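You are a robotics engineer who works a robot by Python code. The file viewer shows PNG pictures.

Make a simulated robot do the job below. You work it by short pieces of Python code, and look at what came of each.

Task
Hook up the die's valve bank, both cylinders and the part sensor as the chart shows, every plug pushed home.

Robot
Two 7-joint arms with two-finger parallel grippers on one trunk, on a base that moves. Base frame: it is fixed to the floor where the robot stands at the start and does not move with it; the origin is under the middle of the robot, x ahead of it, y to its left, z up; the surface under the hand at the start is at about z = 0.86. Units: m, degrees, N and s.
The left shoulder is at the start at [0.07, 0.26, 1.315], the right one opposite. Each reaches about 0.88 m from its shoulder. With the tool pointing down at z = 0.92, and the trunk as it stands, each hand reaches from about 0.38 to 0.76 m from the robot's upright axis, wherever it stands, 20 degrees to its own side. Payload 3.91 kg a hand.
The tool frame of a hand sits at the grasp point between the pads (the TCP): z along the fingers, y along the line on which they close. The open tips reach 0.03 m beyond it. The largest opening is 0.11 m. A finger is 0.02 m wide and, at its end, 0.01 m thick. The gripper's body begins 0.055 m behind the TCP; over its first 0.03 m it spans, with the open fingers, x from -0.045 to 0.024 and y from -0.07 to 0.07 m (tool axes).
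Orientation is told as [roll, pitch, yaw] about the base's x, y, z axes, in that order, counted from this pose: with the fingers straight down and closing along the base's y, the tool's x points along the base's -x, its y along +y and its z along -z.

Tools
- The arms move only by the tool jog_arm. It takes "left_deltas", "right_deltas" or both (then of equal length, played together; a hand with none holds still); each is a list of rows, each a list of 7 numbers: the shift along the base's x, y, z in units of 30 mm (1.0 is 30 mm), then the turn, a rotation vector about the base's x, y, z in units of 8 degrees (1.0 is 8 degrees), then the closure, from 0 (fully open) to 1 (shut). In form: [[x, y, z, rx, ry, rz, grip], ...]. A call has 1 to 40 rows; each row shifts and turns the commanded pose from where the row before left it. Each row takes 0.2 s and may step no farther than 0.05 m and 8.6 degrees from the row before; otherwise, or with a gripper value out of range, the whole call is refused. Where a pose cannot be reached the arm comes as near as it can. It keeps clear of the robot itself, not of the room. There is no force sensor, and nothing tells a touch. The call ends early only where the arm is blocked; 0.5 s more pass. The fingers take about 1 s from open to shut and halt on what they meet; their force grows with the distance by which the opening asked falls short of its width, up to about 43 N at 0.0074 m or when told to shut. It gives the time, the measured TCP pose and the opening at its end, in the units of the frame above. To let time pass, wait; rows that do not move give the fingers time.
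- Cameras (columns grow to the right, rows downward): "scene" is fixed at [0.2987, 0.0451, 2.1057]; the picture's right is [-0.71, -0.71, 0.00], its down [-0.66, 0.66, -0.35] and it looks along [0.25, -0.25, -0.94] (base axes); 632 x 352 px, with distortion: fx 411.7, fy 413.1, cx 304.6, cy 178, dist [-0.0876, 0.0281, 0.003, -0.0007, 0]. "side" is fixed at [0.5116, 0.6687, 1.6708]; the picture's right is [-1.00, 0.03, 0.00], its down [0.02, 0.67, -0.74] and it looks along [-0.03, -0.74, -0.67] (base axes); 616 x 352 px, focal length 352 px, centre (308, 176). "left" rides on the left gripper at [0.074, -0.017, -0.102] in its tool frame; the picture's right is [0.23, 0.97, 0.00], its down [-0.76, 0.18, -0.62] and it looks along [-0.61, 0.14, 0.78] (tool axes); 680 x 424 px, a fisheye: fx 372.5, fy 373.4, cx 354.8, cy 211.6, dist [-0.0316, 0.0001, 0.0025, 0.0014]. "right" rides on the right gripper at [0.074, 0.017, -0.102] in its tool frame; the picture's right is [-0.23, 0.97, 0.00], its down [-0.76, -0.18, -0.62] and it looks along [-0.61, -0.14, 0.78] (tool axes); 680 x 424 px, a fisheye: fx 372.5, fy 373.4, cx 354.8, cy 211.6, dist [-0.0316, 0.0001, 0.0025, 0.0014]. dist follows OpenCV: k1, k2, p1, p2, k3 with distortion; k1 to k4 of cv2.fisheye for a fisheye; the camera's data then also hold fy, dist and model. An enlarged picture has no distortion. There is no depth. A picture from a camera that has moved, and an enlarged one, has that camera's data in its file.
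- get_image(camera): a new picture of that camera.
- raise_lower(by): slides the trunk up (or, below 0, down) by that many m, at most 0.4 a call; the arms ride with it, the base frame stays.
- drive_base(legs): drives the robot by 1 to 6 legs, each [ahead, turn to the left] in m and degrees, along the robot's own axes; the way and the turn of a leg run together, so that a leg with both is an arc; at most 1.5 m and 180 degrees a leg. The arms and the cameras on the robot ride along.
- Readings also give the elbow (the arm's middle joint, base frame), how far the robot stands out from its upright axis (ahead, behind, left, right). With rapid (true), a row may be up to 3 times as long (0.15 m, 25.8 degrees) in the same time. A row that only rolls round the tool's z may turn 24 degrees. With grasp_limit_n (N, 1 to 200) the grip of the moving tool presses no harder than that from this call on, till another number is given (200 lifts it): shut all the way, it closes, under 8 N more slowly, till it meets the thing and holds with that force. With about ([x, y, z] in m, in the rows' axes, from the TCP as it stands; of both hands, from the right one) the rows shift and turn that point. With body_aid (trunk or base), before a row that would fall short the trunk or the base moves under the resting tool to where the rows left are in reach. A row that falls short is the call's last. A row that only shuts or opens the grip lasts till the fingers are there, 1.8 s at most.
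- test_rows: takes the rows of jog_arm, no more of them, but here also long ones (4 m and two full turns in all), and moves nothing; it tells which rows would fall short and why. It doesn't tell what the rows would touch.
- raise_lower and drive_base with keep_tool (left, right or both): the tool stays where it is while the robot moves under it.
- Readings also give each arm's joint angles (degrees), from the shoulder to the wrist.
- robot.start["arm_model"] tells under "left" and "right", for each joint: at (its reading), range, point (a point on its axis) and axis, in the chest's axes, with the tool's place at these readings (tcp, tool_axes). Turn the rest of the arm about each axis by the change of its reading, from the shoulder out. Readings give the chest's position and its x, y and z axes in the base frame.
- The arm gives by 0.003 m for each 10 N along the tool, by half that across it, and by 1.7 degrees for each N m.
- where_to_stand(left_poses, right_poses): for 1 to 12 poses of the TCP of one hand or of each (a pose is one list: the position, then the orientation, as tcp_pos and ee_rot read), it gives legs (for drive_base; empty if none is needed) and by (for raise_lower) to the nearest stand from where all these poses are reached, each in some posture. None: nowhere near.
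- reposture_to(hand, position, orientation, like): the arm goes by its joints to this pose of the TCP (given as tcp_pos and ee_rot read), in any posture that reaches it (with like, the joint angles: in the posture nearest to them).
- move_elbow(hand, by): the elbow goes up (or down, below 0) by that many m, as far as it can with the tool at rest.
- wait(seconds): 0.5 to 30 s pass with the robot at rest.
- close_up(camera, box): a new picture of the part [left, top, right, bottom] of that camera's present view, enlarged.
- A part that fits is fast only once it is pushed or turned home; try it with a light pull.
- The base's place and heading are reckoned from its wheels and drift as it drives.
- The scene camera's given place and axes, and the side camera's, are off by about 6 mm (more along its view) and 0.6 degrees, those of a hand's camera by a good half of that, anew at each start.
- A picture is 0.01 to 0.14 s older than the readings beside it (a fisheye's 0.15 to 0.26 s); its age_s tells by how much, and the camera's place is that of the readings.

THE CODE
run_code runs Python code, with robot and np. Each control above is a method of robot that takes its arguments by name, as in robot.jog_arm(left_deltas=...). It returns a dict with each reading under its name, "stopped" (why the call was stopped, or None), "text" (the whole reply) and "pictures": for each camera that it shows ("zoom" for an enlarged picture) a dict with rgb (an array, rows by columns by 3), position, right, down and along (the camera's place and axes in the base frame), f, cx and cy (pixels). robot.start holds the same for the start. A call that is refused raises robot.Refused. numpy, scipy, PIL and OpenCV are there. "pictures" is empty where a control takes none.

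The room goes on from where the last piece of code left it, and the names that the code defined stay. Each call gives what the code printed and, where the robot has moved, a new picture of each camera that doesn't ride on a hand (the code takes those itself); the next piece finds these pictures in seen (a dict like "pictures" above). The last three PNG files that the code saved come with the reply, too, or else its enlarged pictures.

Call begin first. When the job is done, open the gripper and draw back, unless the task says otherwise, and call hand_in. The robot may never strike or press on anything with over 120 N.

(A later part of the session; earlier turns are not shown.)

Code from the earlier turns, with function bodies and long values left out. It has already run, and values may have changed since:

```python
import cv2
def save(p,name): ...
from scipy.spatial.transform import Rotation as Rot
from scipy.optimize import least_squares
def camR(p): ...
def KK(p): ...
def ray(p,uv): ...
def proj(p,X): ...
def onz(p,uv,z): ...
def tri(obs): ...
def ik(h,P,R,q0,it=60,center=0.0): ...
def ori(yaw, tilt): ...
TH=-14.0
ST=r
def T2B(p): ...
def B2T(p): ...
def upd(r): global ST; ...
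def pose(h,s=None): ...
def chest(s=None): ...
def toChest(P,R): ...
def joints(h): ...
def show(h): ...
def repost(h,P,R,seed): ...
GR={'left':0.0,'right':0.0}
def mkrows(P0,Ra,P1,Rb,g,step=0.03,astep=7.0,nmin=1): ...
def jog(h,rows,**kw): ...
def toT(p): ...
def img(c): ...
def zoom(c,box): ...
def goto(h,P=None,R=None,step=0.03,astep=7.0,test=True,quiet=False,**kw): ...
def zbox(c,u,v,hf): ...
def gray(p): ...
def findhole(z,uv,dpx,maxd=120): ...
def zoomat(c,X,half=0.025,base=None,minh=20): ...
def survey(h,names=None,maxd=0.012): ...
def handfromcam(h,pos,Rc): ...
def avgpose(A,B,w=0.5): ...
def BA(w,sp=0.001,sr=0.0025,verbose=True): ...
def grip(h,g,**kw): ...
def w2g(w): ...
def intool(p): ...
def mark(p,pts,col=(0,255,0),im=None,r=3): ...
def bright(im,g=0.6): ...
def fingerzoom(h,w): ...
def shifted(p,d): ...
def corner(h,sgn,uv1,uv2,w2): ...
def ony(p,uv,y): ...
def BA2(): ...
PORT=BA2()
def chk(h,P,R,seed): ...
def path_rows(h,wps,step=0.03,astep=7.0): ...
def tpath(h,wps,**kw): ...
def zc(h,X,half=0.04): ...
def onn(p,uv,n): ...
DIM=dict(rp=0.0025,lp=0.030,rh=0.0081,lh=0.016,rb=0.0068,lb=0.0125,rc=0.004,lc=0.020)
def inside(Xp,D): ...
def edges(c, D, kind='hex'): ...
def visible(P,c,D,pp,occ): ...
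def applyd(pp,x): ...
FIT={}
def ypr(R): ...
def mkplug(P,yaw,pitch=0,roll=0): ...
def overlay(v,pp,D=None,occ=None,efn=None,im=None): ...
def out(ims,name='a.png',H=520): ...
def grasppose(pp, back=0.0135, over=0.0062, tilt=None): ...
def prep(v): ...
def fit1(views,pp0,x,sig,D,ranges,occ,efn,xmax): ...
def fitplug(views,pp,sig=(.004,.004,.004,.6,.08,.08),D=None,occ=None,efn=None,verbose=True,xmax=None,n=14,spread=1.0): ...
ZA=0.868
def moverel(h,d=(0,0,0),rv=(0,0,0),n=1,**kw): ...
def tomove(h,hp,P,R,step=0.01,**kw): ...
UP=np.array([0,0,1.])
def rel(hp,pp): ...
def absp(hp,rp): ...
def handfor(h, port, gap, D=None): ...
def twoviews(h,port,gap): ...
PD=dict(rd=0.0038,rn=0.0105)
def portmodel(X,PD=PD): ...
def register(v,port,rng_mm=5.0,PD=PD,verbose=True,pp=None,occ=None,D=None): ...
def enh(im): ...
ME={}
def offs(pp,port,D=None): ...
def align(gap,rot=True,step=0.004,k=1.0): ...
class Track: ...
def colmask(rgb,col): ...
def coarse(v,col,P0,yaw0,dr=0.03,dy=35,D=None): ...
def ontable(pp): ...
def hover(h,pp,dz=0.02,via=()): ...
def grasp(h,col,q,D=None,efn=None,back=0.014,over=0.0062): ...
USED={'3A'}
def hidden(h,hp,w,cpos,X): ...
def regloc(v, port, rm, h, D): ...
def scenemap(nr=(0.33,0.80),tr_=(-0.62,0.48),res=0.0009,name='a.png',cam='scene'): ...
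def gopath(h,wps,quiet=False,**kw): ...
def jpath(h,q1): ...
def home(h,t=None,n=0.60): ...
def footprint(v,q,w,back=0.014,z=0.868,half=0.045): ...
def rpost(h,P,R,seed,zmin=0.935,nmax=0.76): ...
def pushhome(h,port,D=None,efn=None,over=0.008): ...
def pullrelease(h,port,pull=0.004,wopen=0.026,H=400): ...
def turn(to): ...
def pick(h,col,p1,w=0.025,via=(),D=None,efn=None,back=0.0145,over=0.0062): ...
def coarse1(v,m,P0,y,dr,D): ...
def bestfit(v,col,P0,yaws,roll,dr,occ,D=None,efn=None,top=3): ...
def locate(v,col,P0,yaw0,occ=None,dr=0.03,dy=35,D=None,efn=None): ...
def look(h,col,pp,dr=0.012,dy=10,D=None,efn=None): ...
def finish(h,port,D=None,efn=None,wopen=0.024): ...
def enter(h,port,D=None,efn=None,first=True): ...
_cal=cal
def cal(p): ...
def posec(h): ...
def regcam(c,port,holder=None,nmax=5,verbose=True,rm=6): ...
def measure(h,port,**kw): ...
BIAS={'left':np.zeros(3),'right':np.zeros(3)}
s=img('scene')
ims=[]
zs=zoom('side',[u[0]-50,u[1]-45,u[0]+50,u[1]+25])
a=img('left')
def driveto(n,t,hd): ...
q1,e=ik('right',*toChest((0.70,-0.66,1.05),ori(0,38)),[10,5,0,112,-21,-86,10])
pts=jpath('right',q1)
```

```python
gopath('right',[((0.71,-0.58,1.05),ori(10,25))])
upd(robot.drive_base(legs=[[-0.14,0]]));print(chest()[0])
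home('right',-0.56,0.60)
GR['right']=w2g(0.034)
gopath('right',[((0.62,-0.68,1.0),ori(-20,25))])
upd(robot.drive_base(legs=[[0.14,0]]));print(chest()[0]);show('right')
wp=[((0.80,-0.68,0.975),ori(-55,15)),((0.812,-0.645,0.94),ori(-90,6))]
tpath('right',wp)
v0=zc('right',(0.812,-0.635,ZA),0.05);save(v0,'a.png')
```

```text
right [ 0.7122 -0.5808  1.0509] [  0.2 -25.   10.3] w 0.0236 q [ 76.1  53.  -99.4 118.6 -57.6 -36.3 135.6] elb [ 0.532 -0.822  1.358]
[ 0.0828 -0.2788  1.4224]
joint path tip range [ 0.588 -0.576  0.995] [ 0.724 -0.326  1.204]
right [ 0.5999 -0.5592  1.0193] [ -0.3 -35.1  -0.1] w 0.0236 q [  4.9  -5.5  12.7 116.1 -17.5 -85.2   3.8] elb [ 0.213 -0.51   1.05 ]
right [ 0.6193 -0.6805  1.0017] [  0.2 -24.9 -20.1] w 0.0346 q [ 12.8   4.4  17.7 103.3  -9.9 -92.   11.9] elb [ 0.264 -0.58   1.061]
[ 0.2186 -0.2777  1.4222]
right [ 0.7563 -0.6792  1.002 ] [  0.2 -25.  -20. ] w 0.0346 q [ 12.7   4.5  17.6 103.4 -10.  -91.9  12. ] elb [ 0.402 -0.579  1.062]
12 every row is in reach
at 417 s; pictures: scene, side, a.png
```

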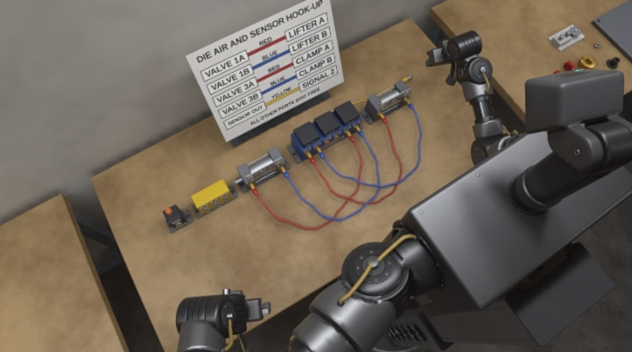

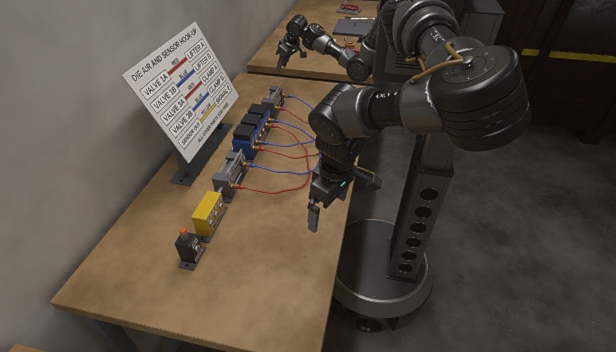

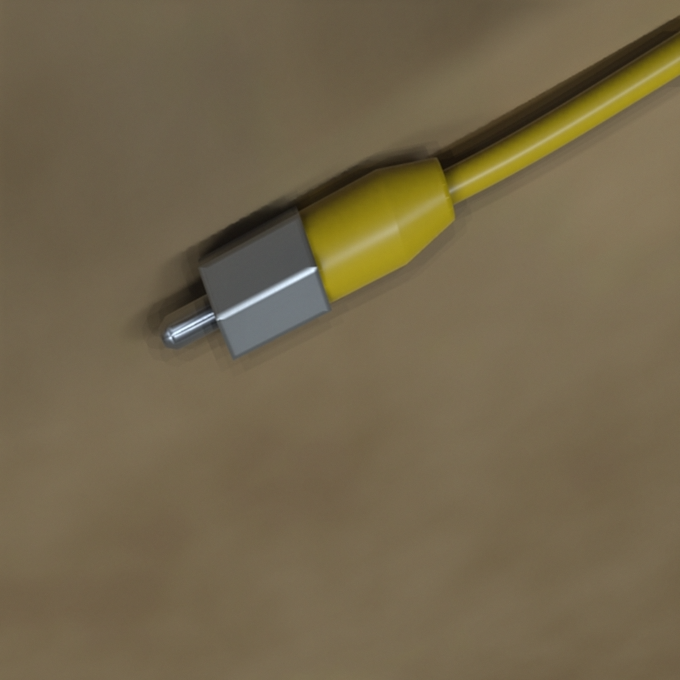

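```python
gopath('right',[((0.80,-0.68,0.975),ori(-55,15)),((0.812,-0.635,0.935),ori(-90,6))],step=0.02)
v1=zc('right',(0.812,-0.635,ZA),0.042);save(v1,'a.png')
for uv in [(162,340),(217,313),(316,262),(392,222),(447,190)]: print(onz(v0,uv,0.869))
```

```text
right [ 0.8137 -0.6356  0.9338] [  0.1  -5.9 -90. ] w 0.0346 q [ 30.6   7.6  -3.8  66.   22.1 -96.8  67.7] elb [ 0.51  -0.584  1.115]
[ 0.806  -0.6577  0.869 ]
[ 0.8068 -0.6484  0.869 ]
[ 0.8078 -0.6322  0.869 ]
[ 0.8084 -0.6203  0.869 ]
[ 0.8083 -0.6119  0.869 ]
at 420 s; pictures: scene, side, a.png
```

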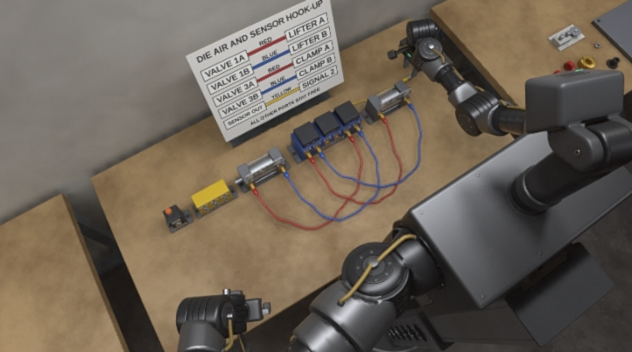

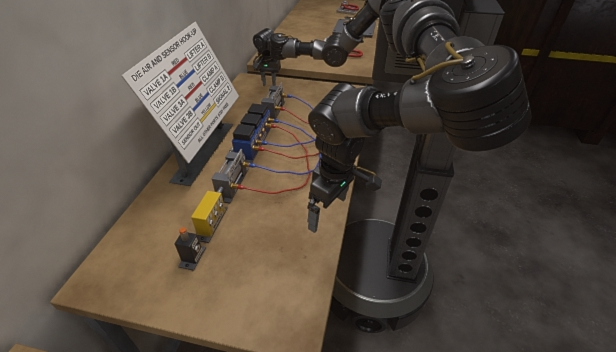

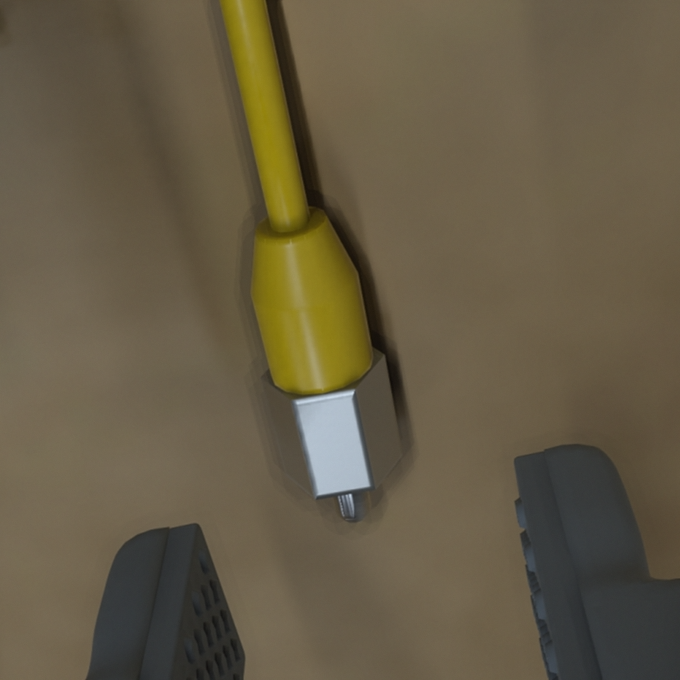

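```python
pts={}
for k,a_,b_ in [('nr',(316,268),(295,400)),('nf',(218,318),(317,498)),('fr',(331,309),(354,389)),('ff',(235,358),(373,488)),('sr',(298,209),(260,377)),('sf',(199,266),(283,470))]:
    pts[k],e=tri([(v0,a_),(v1,b_)]); print(k,pts[k],e)
DY=dict(rp=0.003,lp=0.010,rh=0.009,lh=0.016,rb=0.0075,lb=0.012,rc=0.0046,lc=0.020)
def dimfit(views,pp,D,keys,rounds=2,occ=None):
    D=dict(D);sig=np.array((.003,.003,.003,.3,.03,.05))
    def sc(D):
        return np.mean([fit1([v],p_,np.zeros(6),sig,D,(0.5,0.35,0.3),occ,edges,None)[0] for v,p_ in zip(views,pp)])
    for r_ in range(rounds):
        pp=[fitplug([v],p_,sig=(.002,.002,.0008,.3,.015,.05),D=D,n=10,verbose=(r_==rounds-1)) for v,p_ in zip(views,pp)]
        for k in keys:
            c=[D[k]+d for d in np.array([-.6,-.4,-.2,0,.2,.4,.6])*1e-3];s=[sc({**D,k:x}) for x in c];D[k]=round(c[int(np.argmax(s))],5)
        print(D)
    return D,pp
y0=mkplug((0.807,-0.6484,0.869),-92);y1=mkplug([*((pts['nf']+pts['ff'])/2)[:2],0.869],-92)
y0=locate(v0,'yellow',y0[0],-92,dr=0.008,dy=5,D=DY);y1=locate(v1,'yellow',y1[0],-92,dr=0.008,dy=5,D=DY)
DY,(y0,y1)=dimfit([v0,v1],[y0,y1],DY,['rh','rb','lh','lp','rp','rc','lb'],3)
out([overlay(v0,y0,DY),overlay(v1,y1,DY)],H=600)
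```

```text
nr [ 0.8055 -0.6331  0.8739] [1.0, 1.0]
nf [ 0.8046 -0.6488  0.8739] [1.0, 1.0]
fr [ 0.8135 -0.6333  0.8743] [0.9, 0.9]
ff [ 0.8127 -0.649   0.8743] [0.8, 0.8]
sr [ 0.8006 -0.6327  0.8664] [1.1, 1.1]
sf [ 0.8    -0.6485  0.8663] [0.6, 0.6]
fit 0.54 (col 0.74) [ 0.8036 -0.6484  0.8692] [-96.61  -0.12  -7.02] 
fit 0.43 (col 0.84) [ 0.8105 -0.6487  0.8686] [-91.    -0.23   1.66] 
{'rp': np.float64(0.003), 'lp': np.float64(0.0106), 'rh': np.float64(0.0092), 'lh': np.float64(0.016), 'rb': np.float64(0.0079), 'lb': np.float64(0.0118), 'rc': np.float64(0.0052), 'lc': 0.02}
{'rp': np.float64(0.003), 'lp': np.float64(0.011), 'rh': np.float64(0.0092), 'lh': np.float64(0.016), 'rb': np.float64(0.0079), 'lb': np.float64(0.0116), 'rc': np.float64(0.0052), 'lc': 0.02}
fit 0.59 pos [ 0.8029 -0.6478  0.87  ] ypr [-93.74  -1.86 -12.  ] sd [0.41 0.08 0.52] [0.8 0.5 0.6]
fit 0.57 pos [ 0.8102 -0.6487  0.8683] ypr [-92.37  -0.51   0.33] sd [0.07 0.29 0.43] [1.  0.5 0.2]
{'rp': np.float64(0.003), 'lp': np.float64(0.0106), 'rh': np.float64(0.0092), 'lh': np.float64(0.016), 'rb': np.float64(0.0079), 'lb': np.float64(0.0116), 'rc': np.float64(0.0052), 'lc': 0.02}
at 420 s; pictures: a.png
```

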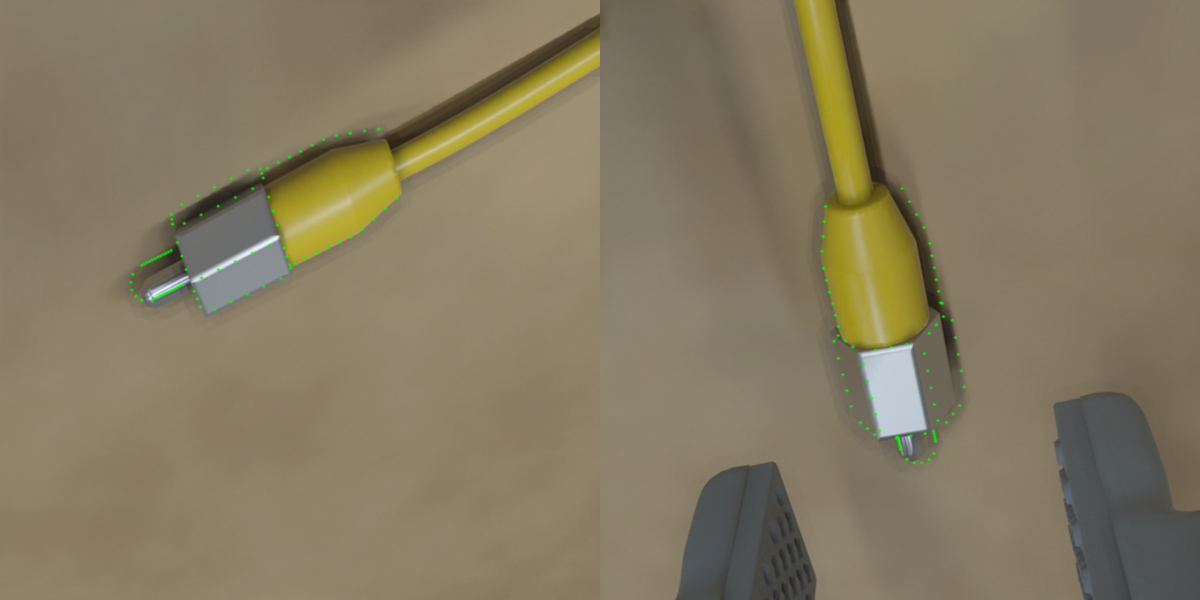

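```python
DY=dict(DIM);DY.update(lp=0.0092,rp=0.0028)
y0=fitplug([v0],mkplug((0.8068,-0.6484,0.868),-93),sig=(.002,.002,.0008,.2,.012,.05),D=DY,n=24);y1=fitplug([v1],mkplug((0.809,-0.649,0.868),-93),sig=(.002,.002,.0008,.2,.012,.05),D=DY,n=24)
DY,(y0,y1)=dimfit([v0,v1],[y0,y1],DY,['lp','rp'],2)
def crop(v,im,X,r=0.016,k=2):
    u=proj(v,X)[0];s=int(r*v['f']/((X-v['position'])@v['along']));x,y=u.round().astype(int);return cv2.resize(im[max(0,y-s):y+s,max(0,x-s):x+s],None,fx=k,fy=k,interpolation=cv2.INTER_CUBIC)
out([crop(v0,overlay(v0,y0,DY),y0[0]),crop(v1,overlay(v1,y1,DY),y1[0]),overlay(v1,y1,DY)],H=440)
```

```text
fit 0.69 pos [ 0.8056 -0.6482  0.8696] ypr [-92.69  -0.19  -4.33] sd [0.4  0.06 0.5 ] [0.7 0.4 0.4]
fit 0.54 pos [ 0.8099 -0.649   0.868 ] ypr [-91.05  -0.25   7.65] sd [0.08 0.32 0.48] [1.  0.5 0.2]
{'rp': np.float64(0.0026), 'lp': np.float64(0.0092), 'rh': 0.0082, 'lh': 0.016, 'rb': 0.0069, 'lb': 0.0118, 'rc': 0.0042, 'lc': 0.02}
fit 0.77 pos [ 0.8043 -0.6481  0.8711] ypr [-92.89  -0.2   -4.33] sd [0.36 0.06 0.45] [0.7 0.4 0.4]
fit 0.57 pos [ 0.8097 -0.6488  0.8682] ypr [-91.46  -0.59   6.7 ] sd [0.08 0.32 0.47] [1.  0.5 0.2]
{'rp': np.float64(0.0026), 'lp': np.float64(0.0092), 'rh': 0.0082, 'lh': 0.016, 'rb': 0.0069, 'lb': 0.0118, 'rc': 0.0042, 'lc': 0.02}
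at 420 s; pictures: a.png
```

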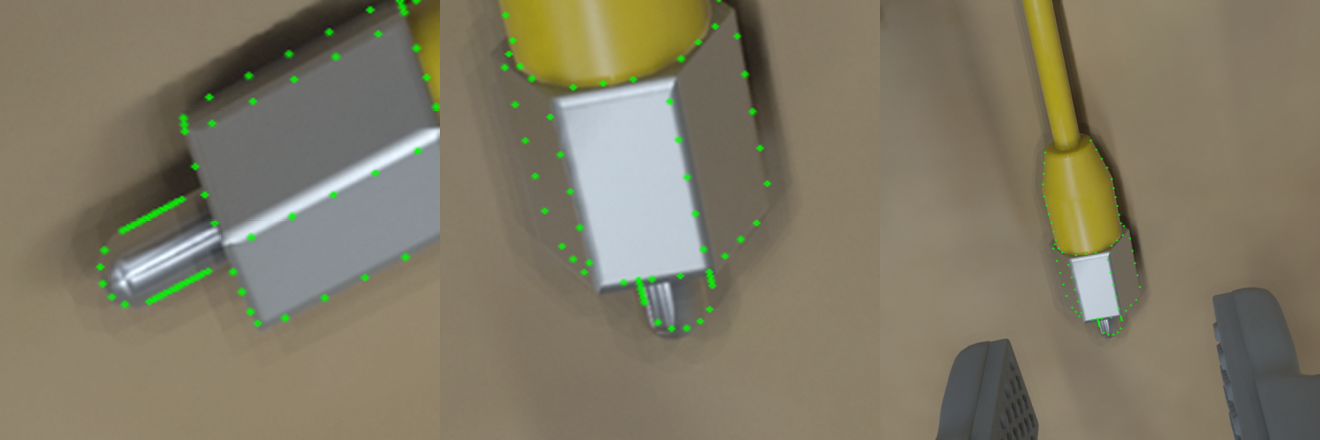

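```python
DY.update(rp=0.0026,lp=0.009)
def pick(h,col,p1,w=0.025,via=(),D=None,efn=None,back=0.0145,over=0.0062,smin=0.42):
    GR[h]=w2g(w);G,RG=grasppose(ontable(p1),back,over);gopath(h,list(via)+[(G+[0,0,0.025],RG)],step=0.015)
    q=look(h,col,p1,D=D,efn=efn)
    if FIT['score']<smin: out([overlay(ME['hv'],q,D,ME['hocc'],efn)]);raise RuntimeError('poor fit')
    G,RG=grasppose(ontable(q),back,over);tomove(h,ME['hv']['hp'],G+[0,0,0.014],RG)
    q=look(h,col,q,0.005,5,D,efn)
    if FIT['score']<smin: out([overlay(ME['hv'],q,D,ME['hocc'],efn)]);raise RuntimeError('poor fit')
    return grasp(h,col,q,D,efn,back,over)
p=pick('right','yellow',mkplug((0.8095,-0.649,ZA),-92.5),w=0.03,D=DY,back=0.016);show('right')
P0,Ra=pose('right')
wp=[(P0+[0.005,-0.02,0.03],Ra),((0.83,-0.68,0.98),ori(-60,15)),((0.83,-0.66,1.08),ori(-25,40)),((0.83,-0.62,1.25),ori(-10,70)),((0.82,-0.62,1.45),ori(-5,85))]
tpath('right',wp)
```

```text
right [ 0.8078 -0.6302  0.9185] [  0.   -6.  -92.3] w 0.0303 q [ 30.1   6.7  -3.8  64.1  23.2 -94.6  69.3] elb [ 0.505 -0.579  1.115]
fit 0.61 (col 0.79) [ 0.8088 -0.6485  0.8694] [-91.67   0.06   6.49] in tool [-13.    0.8  51.3]
fit 0.64 (col 0.80) [ 0.8092 -0.6475  0.8689] [-91.77   0.13   5.9 ] in tool [-14.1  -0.8  38.1]
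fit 0.67 (col 0.82) [ 0.8087 -0.6461  0.868 ] [-92.24   0.5    5.02] in tool [-15.3   0.4  25.3]
residual [0.6 0.7 0.1]
width 0.0151
fit 0.64 pos [ 0.8076 -0.6471  0.8692] ypr [-92.55   0.23   0.19] sd [0.14 0.42 0.42] [1.  0.5 0.3]
hold [-16.7  -0.4  24.2]
right [ 0.8086 -0.6285  0.8916] [  0.   -6.  -91.7] w 0.0151 q [ 30.4   5.4  -2.   58.6  22.2 -89.   68.8] elb [ 0.511 -0.571  1.112]
27 every row is in reach
at 423 s; pictures: scene, side, a.png
```

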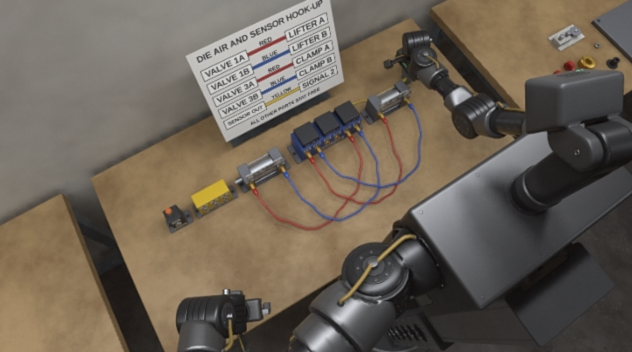

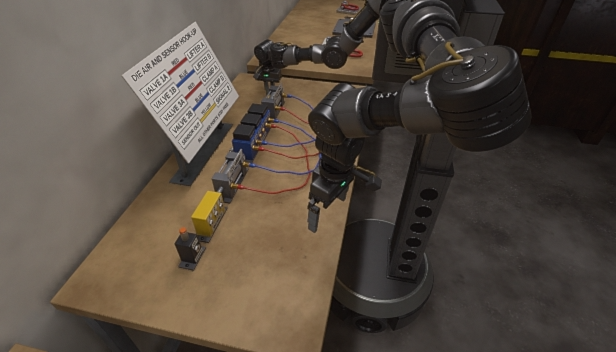

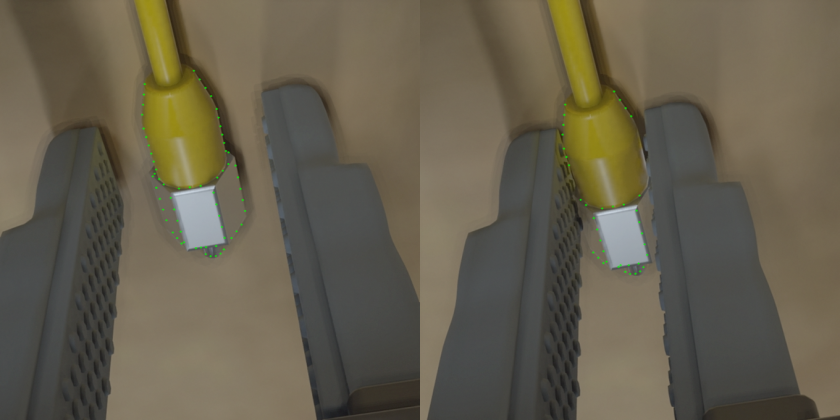

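```python
gopath('right',wp[:4],step=0.013,astep=5)
s=img('scene');zs=zoom('scene',[300,20,480,160]);s2=zoom('side',[200,0,380,150])
out([zs['rgb'],s2['rgb']],H=352)
```

```text
right [ 0.8301 -0.6204  1.2468] [ -0.  -70.1 -10.3] w 0.0151 q [ 22.   30.2 -14.4 123.8   0.5 -74.8  35. ] elb [ 0.444 -0.726  1.126]
at 431 s; pictures: scene, side, a.png
```

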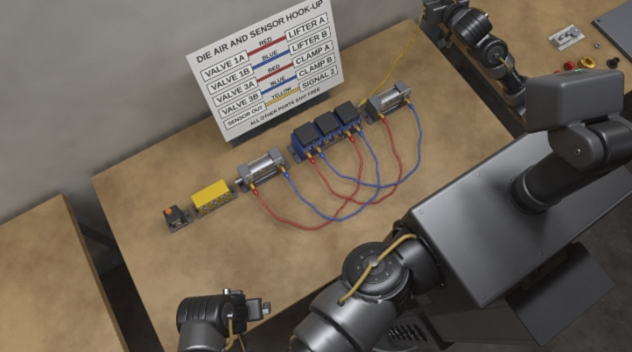

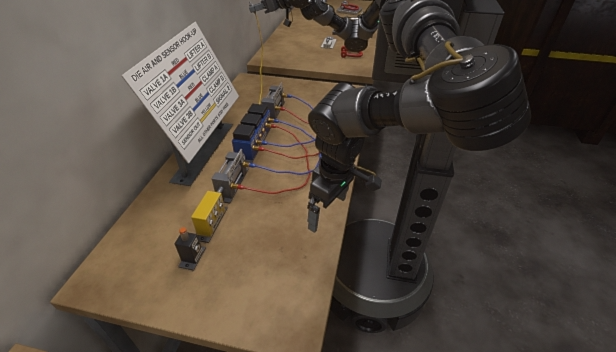

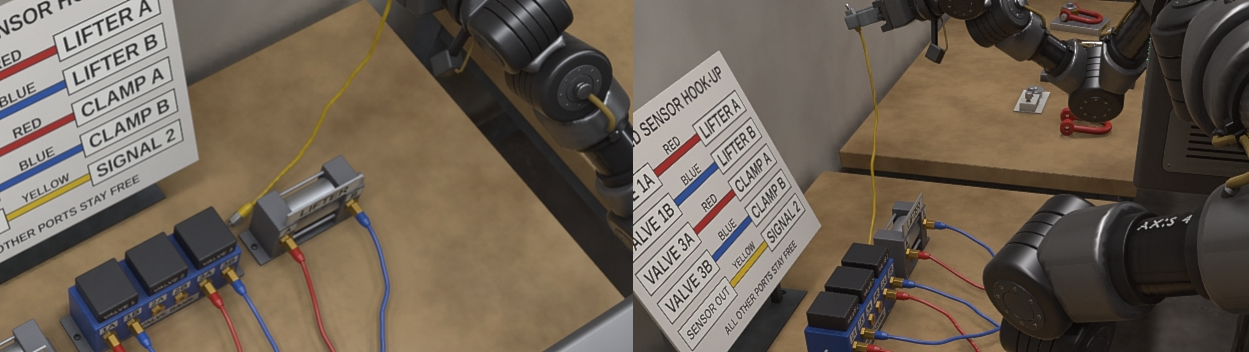

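```python
gopath('right',[((0.82,-0.58,1.38),ori(-5,80)),((0.81,-0.56,1.52),ori(0,85))],step=0.012,astep=5)
upd(robot.wait(seconds=2))
s2=zoom('side',[200,0,380,150]);out([s2['rgb']],H=352)
```

```text
right [ 0.8108 -0.5586  1.5205] [ -0.3 -85.    0.9] w 0.0151 q [ 56.1 -11.5  16.  130.3  -9.9 -99.6  -9.8] elb [ 0.616 -0.473  1.243]
at 438 s; pictures: scene, side, a.png
```

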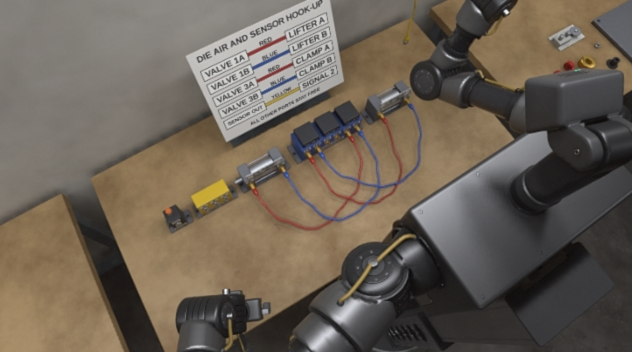

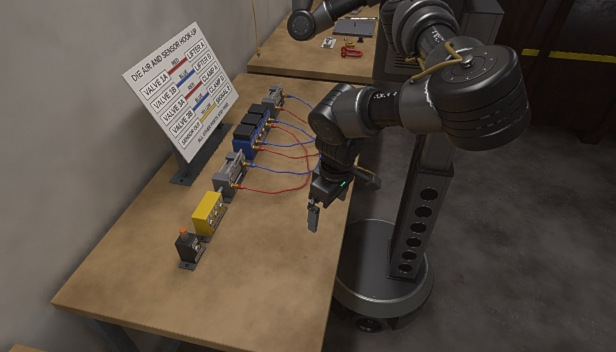

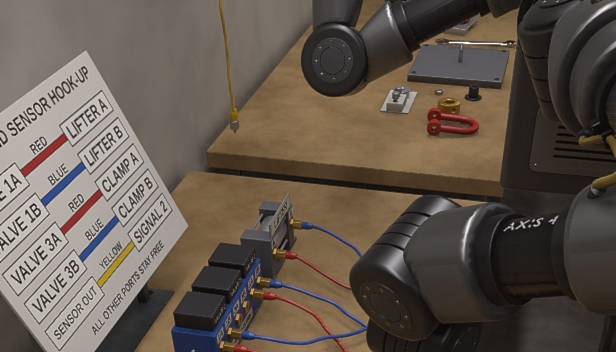

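```python
o,d=ray(s2,(235,133));print('low tip',o+d*(-0.56-o[1])/d[1])
upd(robot.drive_base(legs=[[-0.24,0]]));print(chest()[0])
driveto(0.05,0.20,20);show('right');show('left')
for R in (ori(60,75),ori(75,70),ori(45,80)):
    tpath('right',[((0.55,0.30,1.48),ori(40,80)),((0.46,0.39,1.42),R),((0.46,0.39,1.34),R),((0.47,0.18,1.12),ori(20,55)),((0.63,0.154,0.97),ori(0,15)),((0.68,0.154,0.934),ori(0,6))])
```

```text
low tip [ 0.8246 -0.56    1.0706]
[-0.0216 -0.2806  1.4232]
[0.0964, 0.174, 6.2] [0.0504 0.1939 1.4227]
right [0.7019 0.1307 1.5199] [ -0.5 -85.1  21.1] w 0.0151 q [ 56.  -11.5  16.  130.4  -9.8 -99.6 -10. ] elb [0.487 0.148 1.239]
left [0.0543 0.7277 1.0869] [-0.2 -5.1 -4.5] w 0.1095 q [ 64.4 107.  -95.7 139.9 -58.6 -17.6  92.1] elb [-0.172  0.784  1.457]
38 right hand would fall short: row 19, 20, 21, 22, 23, 24, 25, 26, 27 (row 19: joint 4 at its end (1 is at the shoulder); short by 0.014 m and 2.0 degrees; another posture of the arm reaches the last pose; with body_aid the robot looks for a place from which the rows are in reach)
39 right hand would fall short: row 11, 12, 13, 14, 18, 19, 20, 21, 22, 23, 24, 25, 26, 27, 28, 35, 36, 37, 38, 39 (row 11: the arm would meet the robot's body; short by 0.012 m and 3.0 degrees; another posture of the arm reaches the last pose; with body_aid the robot looks for a place from which the rows are in reach)
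38 right hand would fall short: row 21, 22, 23, 24, 25, 27 (row 21: joint 4 at its end (1 is at the shoulder); short by 0.026 m and 3.0 degrees; another posture of the arm reaches the last pose; with body_aid the robot looks for a place from which the rows are in reach)
at 453 s; pictures: scene, side
```

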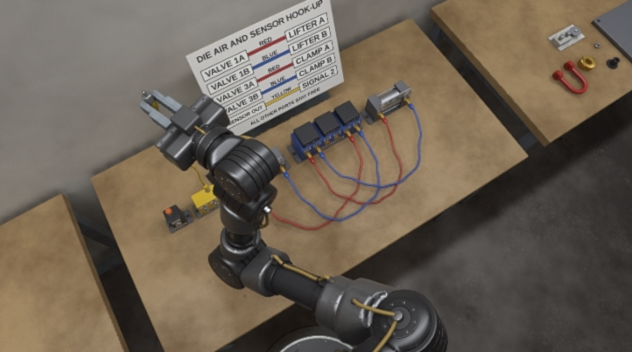

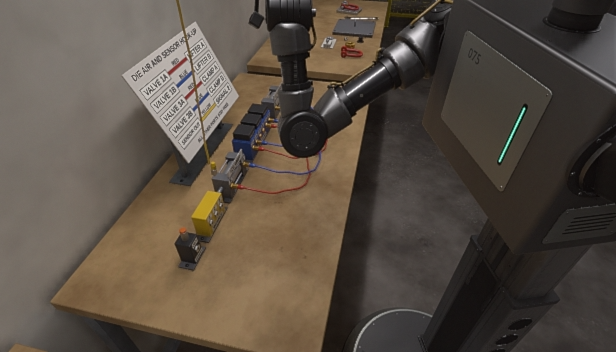

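```python
P,R=handfor('right','G2',0.022,DY);print(P)
RA=ori(50,78)
wpA=[((0.58,0.30,1.48),ori(40,80)),((0.52,0.385,1.38),RA)]
wpB=[((0.52,0.38,1.315),RA),((0.535,0.30,1.25),ori(35,70)),((0.56,0.19,1.12),ori(15,50)),((0.59,0.13,1.0),ori(0,22)),((0.65,P[1],0.945),R),(P,R)]
tpath('right',wpA+wpB,step=0.045,astep=8)
```

```text
[0.6843 0.155  0.9331]
26 every row is in reach
at 456 s; pictures: scene, side
```

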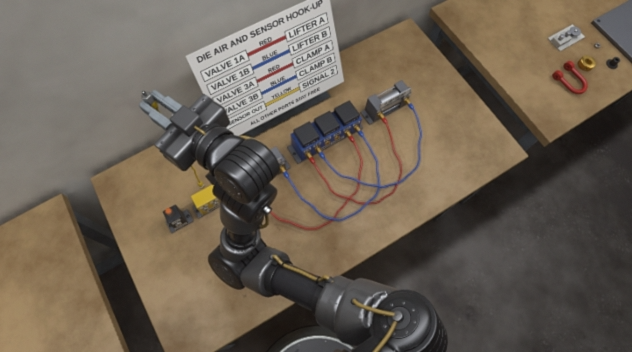

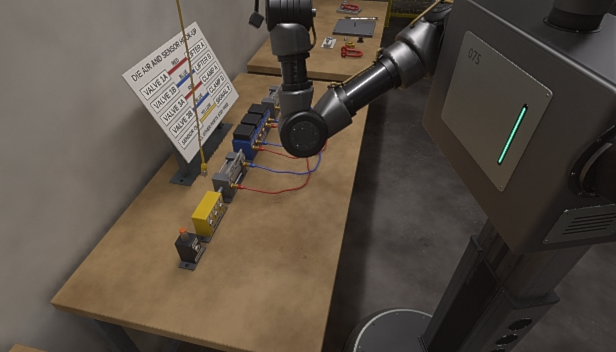

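```python
gopath('right',wpA,step=0.012,astep=4)
upd(robot.wait(seconds=12))
i1=img('side')['rgb']
gopath('right',wpB[:4],step=0.014,astep=4)
out([i1],H=300)
```

```text
right [0.5184 0.3876 1.3812] [ -1.1 -78.   51.2] w 0.0151 q [ 53.4   8.9 -60.7 133.8  26.4 -89.8  23. ] elb [0.51  0.05  1.209]
right [0.5906 0.1288 0.9971] [  0.1 -22.1  -0. ] w 0.0151 q [  15.1   22.3  -39.7  113.2   40.3 -102.    21.3] elb [ 0.354 -0.105  1.083]
at 484 s; pictures: scene, side, a.png
```

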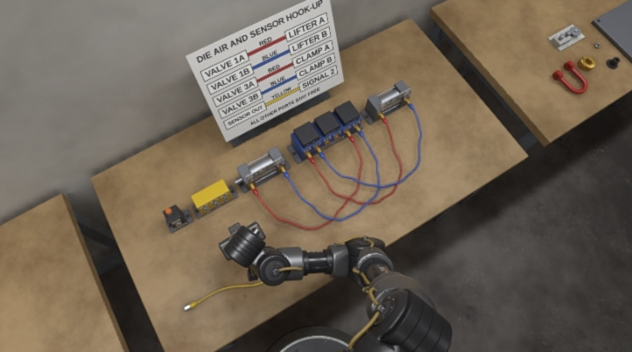

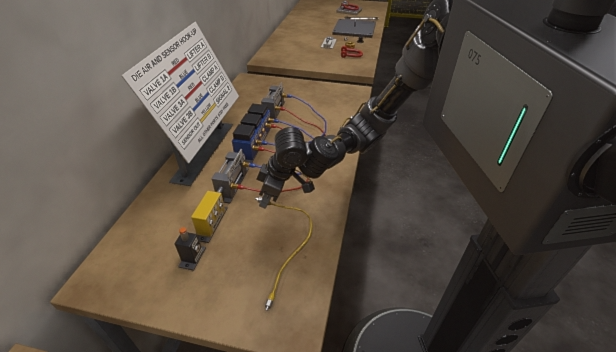

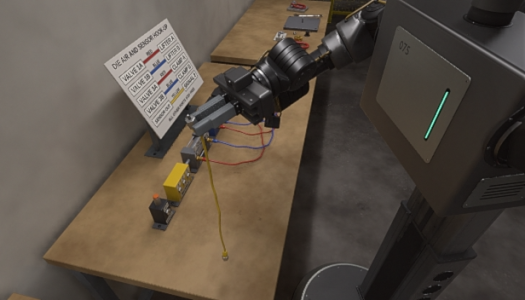

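```python
wl_=[((0.40,0.60,1.08),ori(-30,20)),((0.60,0.42,1.03),ori(-65,40)),((0.645,0.36,0.99),ori(-76,45))]
tpath('left',wl_)
v=zc('right',PORT['G2'],0.09)
out([mark(v,[PORT[k] for k in ('G1','G2','G3','S')],(255,0,0))],H=500)
```

```text
26 every row is in reach
at 484 s; pictures: scene, side, a.png
```

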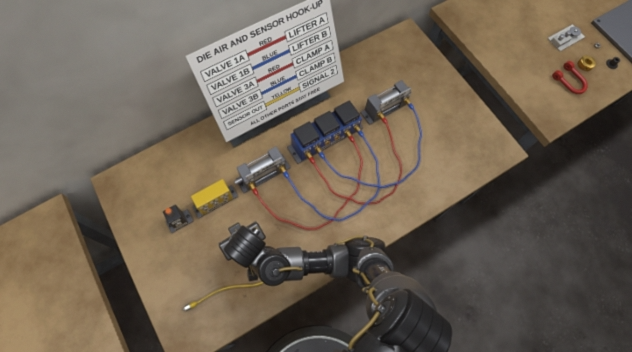

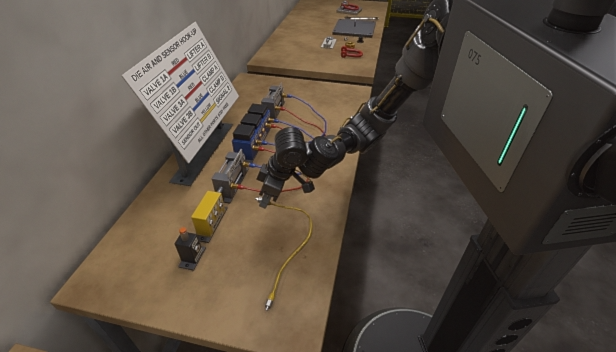

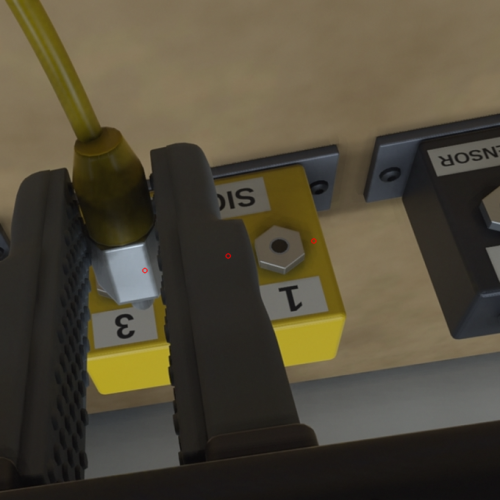

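```python
k=680/500
d=onz(v,(279*k,246*k),0.9106)-PORT['G1'];print(d)
PORT0=dict(PORT);PORT={n_:X_+[d[0],d[1],0] for n_,X_ in PORT0.items()}
fo,ko=regcam('right','G2')
gopath('left',wl_)
fs,ks=regcam('left','G2')
vl=zc('left',PORT['G2'],0.06)
out([mark(vl,[PORT[k] for k in ('G1','G2','G3','S')],(255,0,0))],H=400)
```

```text
[-0.0007 -0.0135 -0.    ]
regcam right ['S'] d [-0.8  1.8 -0. ] [0.03 0.02 0.07] res 0.1
left [0.6489 0.36   0.9907] [ -0.2 -45.2 -75.9] w 0.1095 q [ 69.   -4.2 -99.6  28.8 -44.   35.9  35.1] elb [0.372 0.529 1.283]
regcam left [] d [0. 0. 0.] [0. 0. 0.] res -1.0
at 490 s; pictures: scene, side, a.png
```

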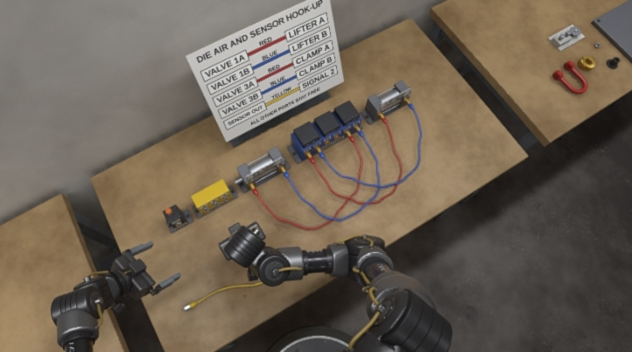

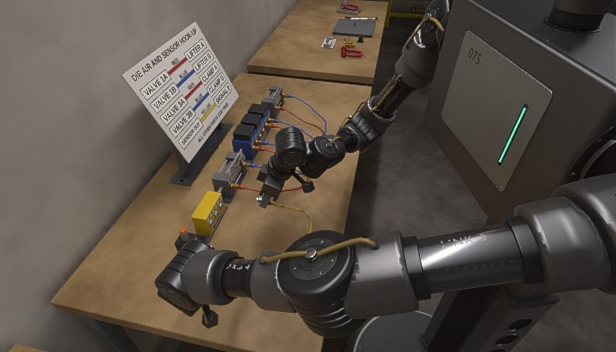

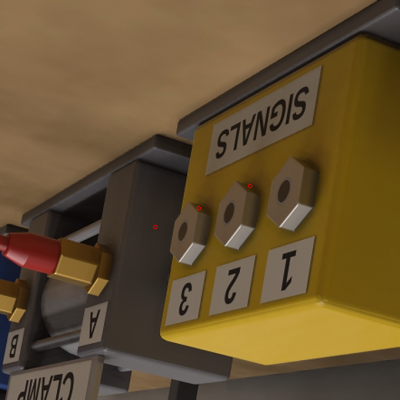

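```python
k=680/400
print(tri([(vl,(283*k,190*k)),(v,(279*680/500,246*680/500))]),PORT['G1'])
def onplane(p,uv,X):  # camera shift that puts X on the ray
    o,d=ray(p,uv);e=X-o;return e-d*(e@d)
BIAS['left']=onplane(vl,(229*k,212*k),PORT['G2']);print(BIAS)
def observe(c,ks,rm=7):
    base=img(c);bc=cal(base);obs=[]
    for k in ks:
        X=PORT[k];uv=proj(bc,X)[0];d=np.linalg.norm(X-bc['position'])
        if not(40<uv[0]<640 and 25<uv[1]<320): continue
        hf=max(20,0.03/d*base['f']);z=cal(zoom(c,[max(0,uv[0]-hf),max(0,uv[1]-hf),min(680,uv[0]+hf),uv[1]+hf]))
        q=register(z,k,rm,PD,False);print(c,k,round(q['score'],2),(q['sh']*1000).round(1))
        if q['score']>2.3: vv=camR(q).T@(X-q['position']);obs.append((k,vv[:2]/vv[2]))
    b0=_cal(base);return c,b0['position'],camR(b0),obs
OB=[observe('left',['S','G1','G2','G3','2A','2B']),observe('right',['S','G1'])]
def solvemap(OB):
    c0=PORT0['G2']
    def T(x,X): return Rot.from_euler('z',x[2]).apply(X-c0)+c0+[x[0],x[1],0]
    def res(x):
        o=[]
        for i,(c,p_,Rc,obs) in enumerate(OB):
            d=x[3+6*i:9+6*i];R2=Rot.from_rotvec(d[3:]).as_matrix()@Rc
            for k,u in obs: vv=R2.T@(T(x,PORT0[k])-p_-d[:3]);o+=list((vv[:2]/vv[2]-u)/0.0006)
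            o+=list(d/[.003,.003,.0015,.003,.003,.003])
        return np.r_[o,x[:3]/[.03,.03,.05]]
    s=least_squares(res,np.zeros(3+6*len(OB)),x_scale=.001,loss='soft_l1',f_scale=2);x=s.x
    print('map',x[:2]*1000,np.degrees(x[2]),'cams',(x[3:].reshape(-1,6)*[1000,1000,1000,57.3,57.3,57.3]).round(2),'cost',s.cost)
    return x,{k:T(x,X) for k,X in PORT0.items()}
x,NP=solvemap(OB)
```

```text
(array([0.7435, 0.1754, 0.9075]), [2.0, 2.0]) [0.7344 0.1745 0.9106]
{'left': array([-0.0087, -0.0038,  0.0003]), 'right': array([0., 0., 0.])}
left S 3.02 [-1.2 -0.8 -0.1]
left G1 2.83 [-0.4  0.  -0.6]
left G2 2.94 [-0.2  0.1 -0.7]
left G3 3.06 [-0.   0.2 -0.7]
left 2A 2.58 [-5.9 -1.  -1. ]
left 2B 3.27 [ 3.5  0.8 -1.6]
right S 3.05 [-1.2 -2.2 -3.9]
right G1 2.7 [-1.6 -4.2 -3.5]
map [ 6.0338 -6.9506] -0.17518491870873132 cams [[-0.25 -1.45 -1.16  0.07  0.04 -0.01]
 [ 0.19  1.53 -0.47 -0.    0.03  0.02]] cost 39.16518267236864
at 490 s; pictures: 1372_zoom.png, 1374_zoom.png, 1375_zoom.png
```

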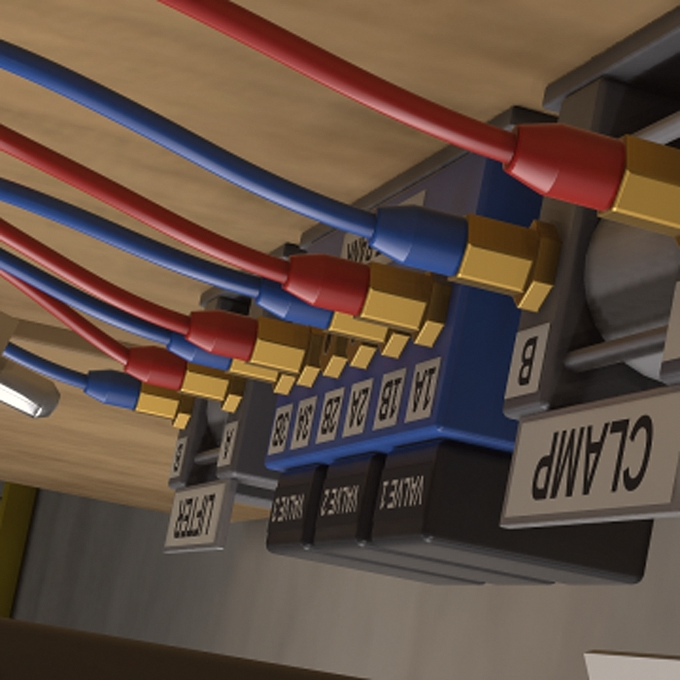

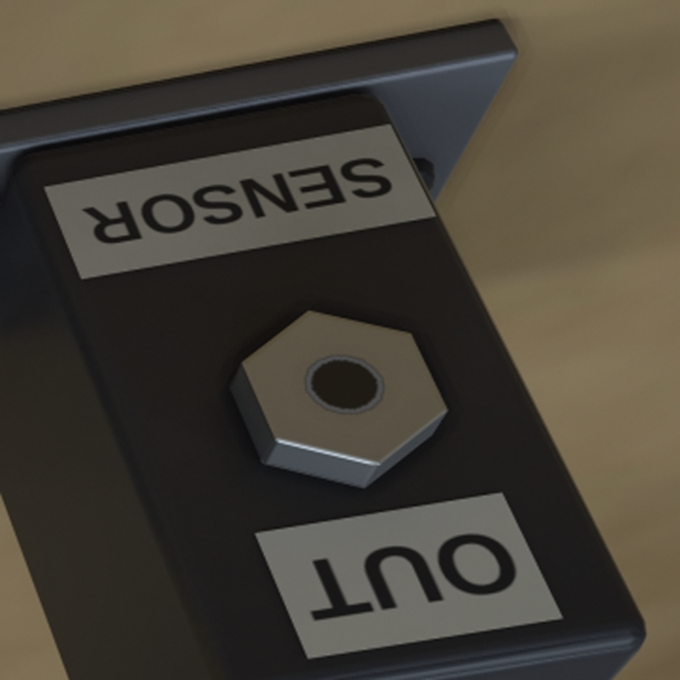

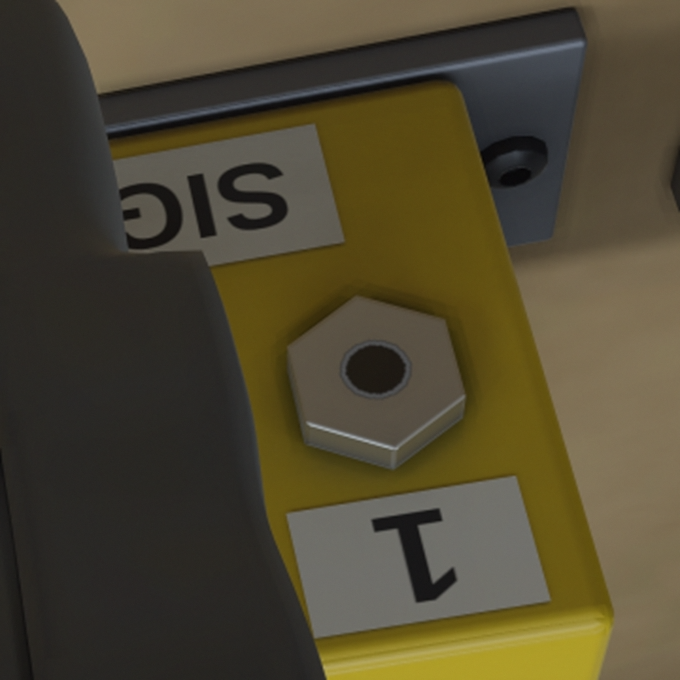

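```python
PD.update(rd=0.0033);USED|={'2A','2B'}
OB=[observe('left',['S','G1','G2','G3']),observe('right',['S','G1'])]
x,PORT=solvemap(OB);BIAS['left']=x[3:6].copy();BIAS['right']=x[9:12].copy()
PYAW=-0.9+np.degrees(x[2]);AX=np.array([np.cos(np.radians(PYAW)),np.sin(np.radians(PYAW)),0]); LAT=np.array([-AX[1],AX[0],0]);print(PYAW,PORT['G2'],PORT['S'])
P,R=handfor('right','G2',0.02,DY);P=P-BIAS['right']
gopath('right',[((0.65,P[1],0.945),R),(P,R)],step=0.014,astep=5)
measure('right','G2',D=DY,verbose=True,H=600)
```

```text
left S 4.13 [-1.  -0.7 -0.1]
left G1 3.67 [-0.4 -0.1 -0.2]
left G2 3.63 [-0.2  0.  -0.3]
left G3 3.66 [ 0.   0.1 -0.3]
right S 3.91 [-1.  -2.4 -3.8]
right G1 3.54 [-1.5 -4.4 -3.4]
map [ 6.0235 -7.7089] -0.2779125582478289 cams [[-0.94 -0.71 -0.62  0.02  0.03  0.  ]
 [ 0.88  0.79 -0.59  0.02  0.03 -0.02]] cost 0.5054043720343229
-1.177912558247829 [0.7404 0.1464 0.9107] [0.7434 0.271  0.9106]
right [0.6927 0.1465 0.9341] [ 0.1 -5.8 -0.7] w 0.0151 q [ 27.1   1.4 -11.1  73.2  36.7 -95.6  -5.9] elb [0.394 0.039 1.102]
regcam right ['S'] d [-1.   1.2 -0.1] [0.02 0.02 0.03] res 0.1
regcam left ['G2', 'G3', 'G1'] d [-0.   0.4 -0. ] [-0.04  0.   -0.  ] res 0.2
G2 gap 20.3 lat 0.54 up 1.20 | yaw err 0.5 pitch -0.0 | fit 0.63 [-17.   -0.1  23.8] S G2G3G1  r43:3.5/0.9mm l72:3.6/0.1mm
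at 493 s; pictures: scene, side, a.png
```

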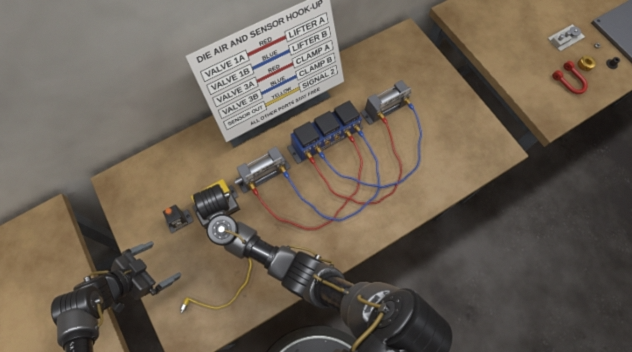

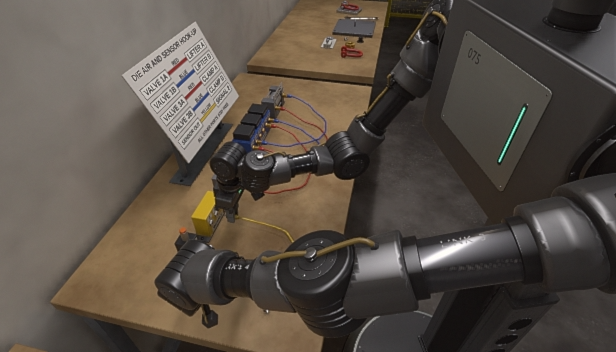

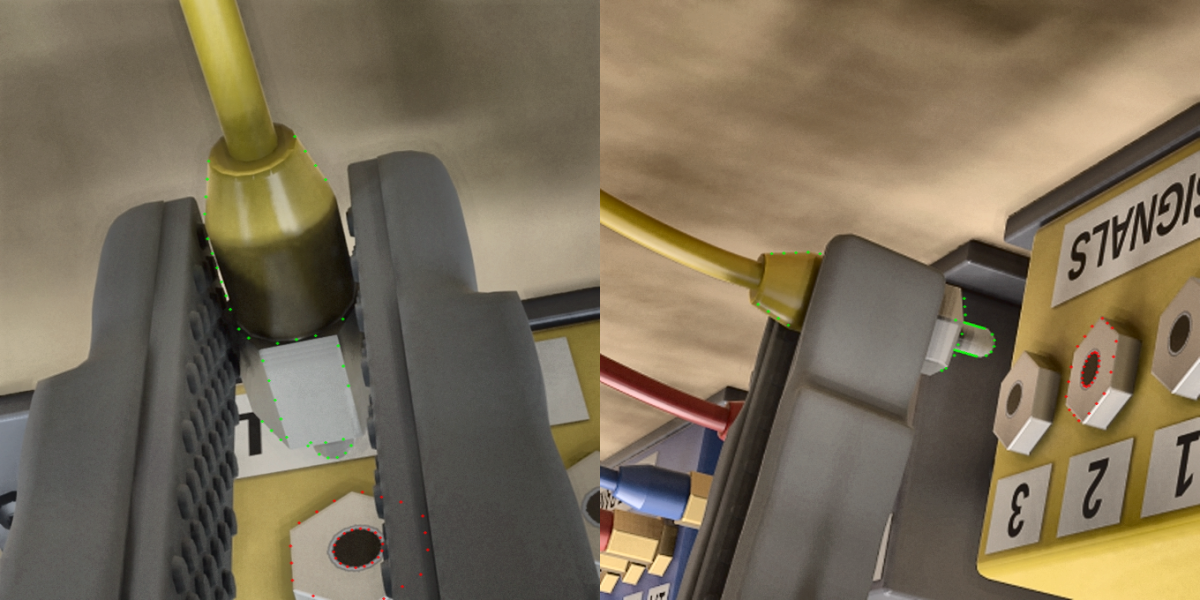

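```python
def centre(h,port,D):
    align(0.0035);measure(h,port,D=D)
    for i in range(4):
        e=ME['e']
        if FIT['score']<0.45: print('poor fit');return False
        if np.hypot(e[1],e[2])<0.6 and e[0]<5: return True
        moverel(h,(AX*(e[0]-3.0)-0.6*(LAT*e[1]+UP*e[2]))/1000);measure(h,port,D=D)
    return np.hypot(*ME['e'][1:])<0.8
print(centre('right','G2',DY))
```

```text
move [16.7 -0.7 -1.2] [-0.  -0.  -0.5]
G2 gap 3.1 lat 0.01 up 0.28 | yaw err -0.7 pitch -0.1 | fit 0.57 [-18.3  -0.3  25. ] S G2G1S  r35:3.9/1.1mm l68:3.3/0.0mm
True
at 494 s; pictures: scene, side, a.png
```

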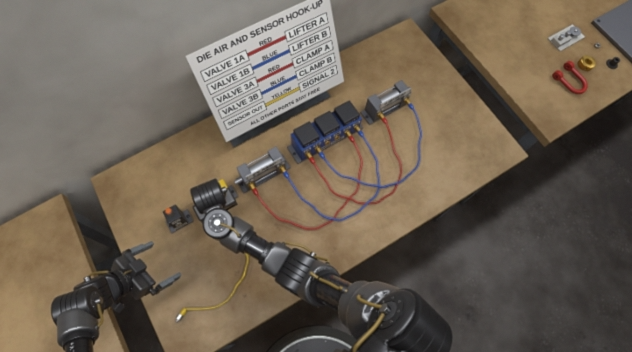

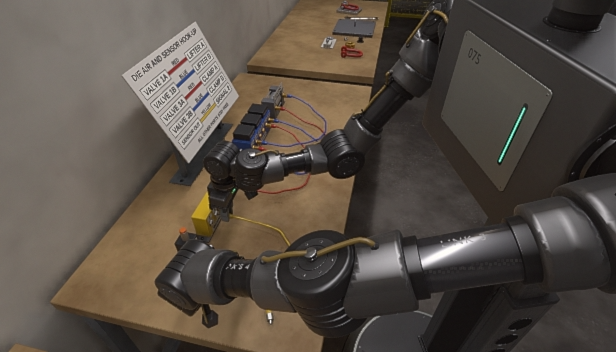

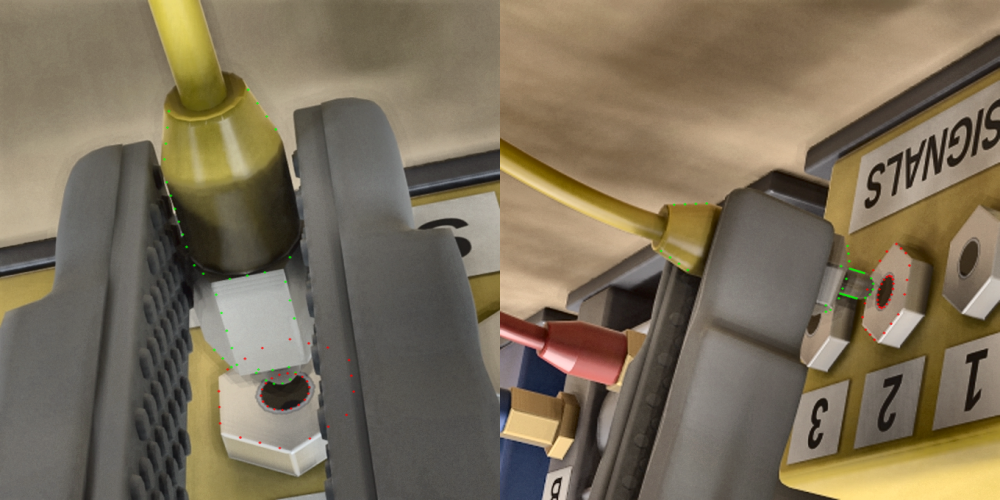

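```python
e0=ME['e'].copy();P0=pose('right')[0]
moverel('right',(AX*8.0-0.5*UP*e0[2])/1000,n=4);CMD=8.0-e0[0]
print('hand',(pose('right')[0]-P0)*1000)
measure('right','G2',D=DY)
```

```text
hand [ 7.9307 -0.3931  1.4   ]
G2 gap -1.1 lat -0.51 up 0.03 | yaw err -0.6 pitch -0.5 | fit 0.58 [-17.4  -0.3  24.6] S G2G1S  r27:3.4/0.1mm l58:2.9/0.0mm
at 495 s; pictures: scene, side, a.png
```

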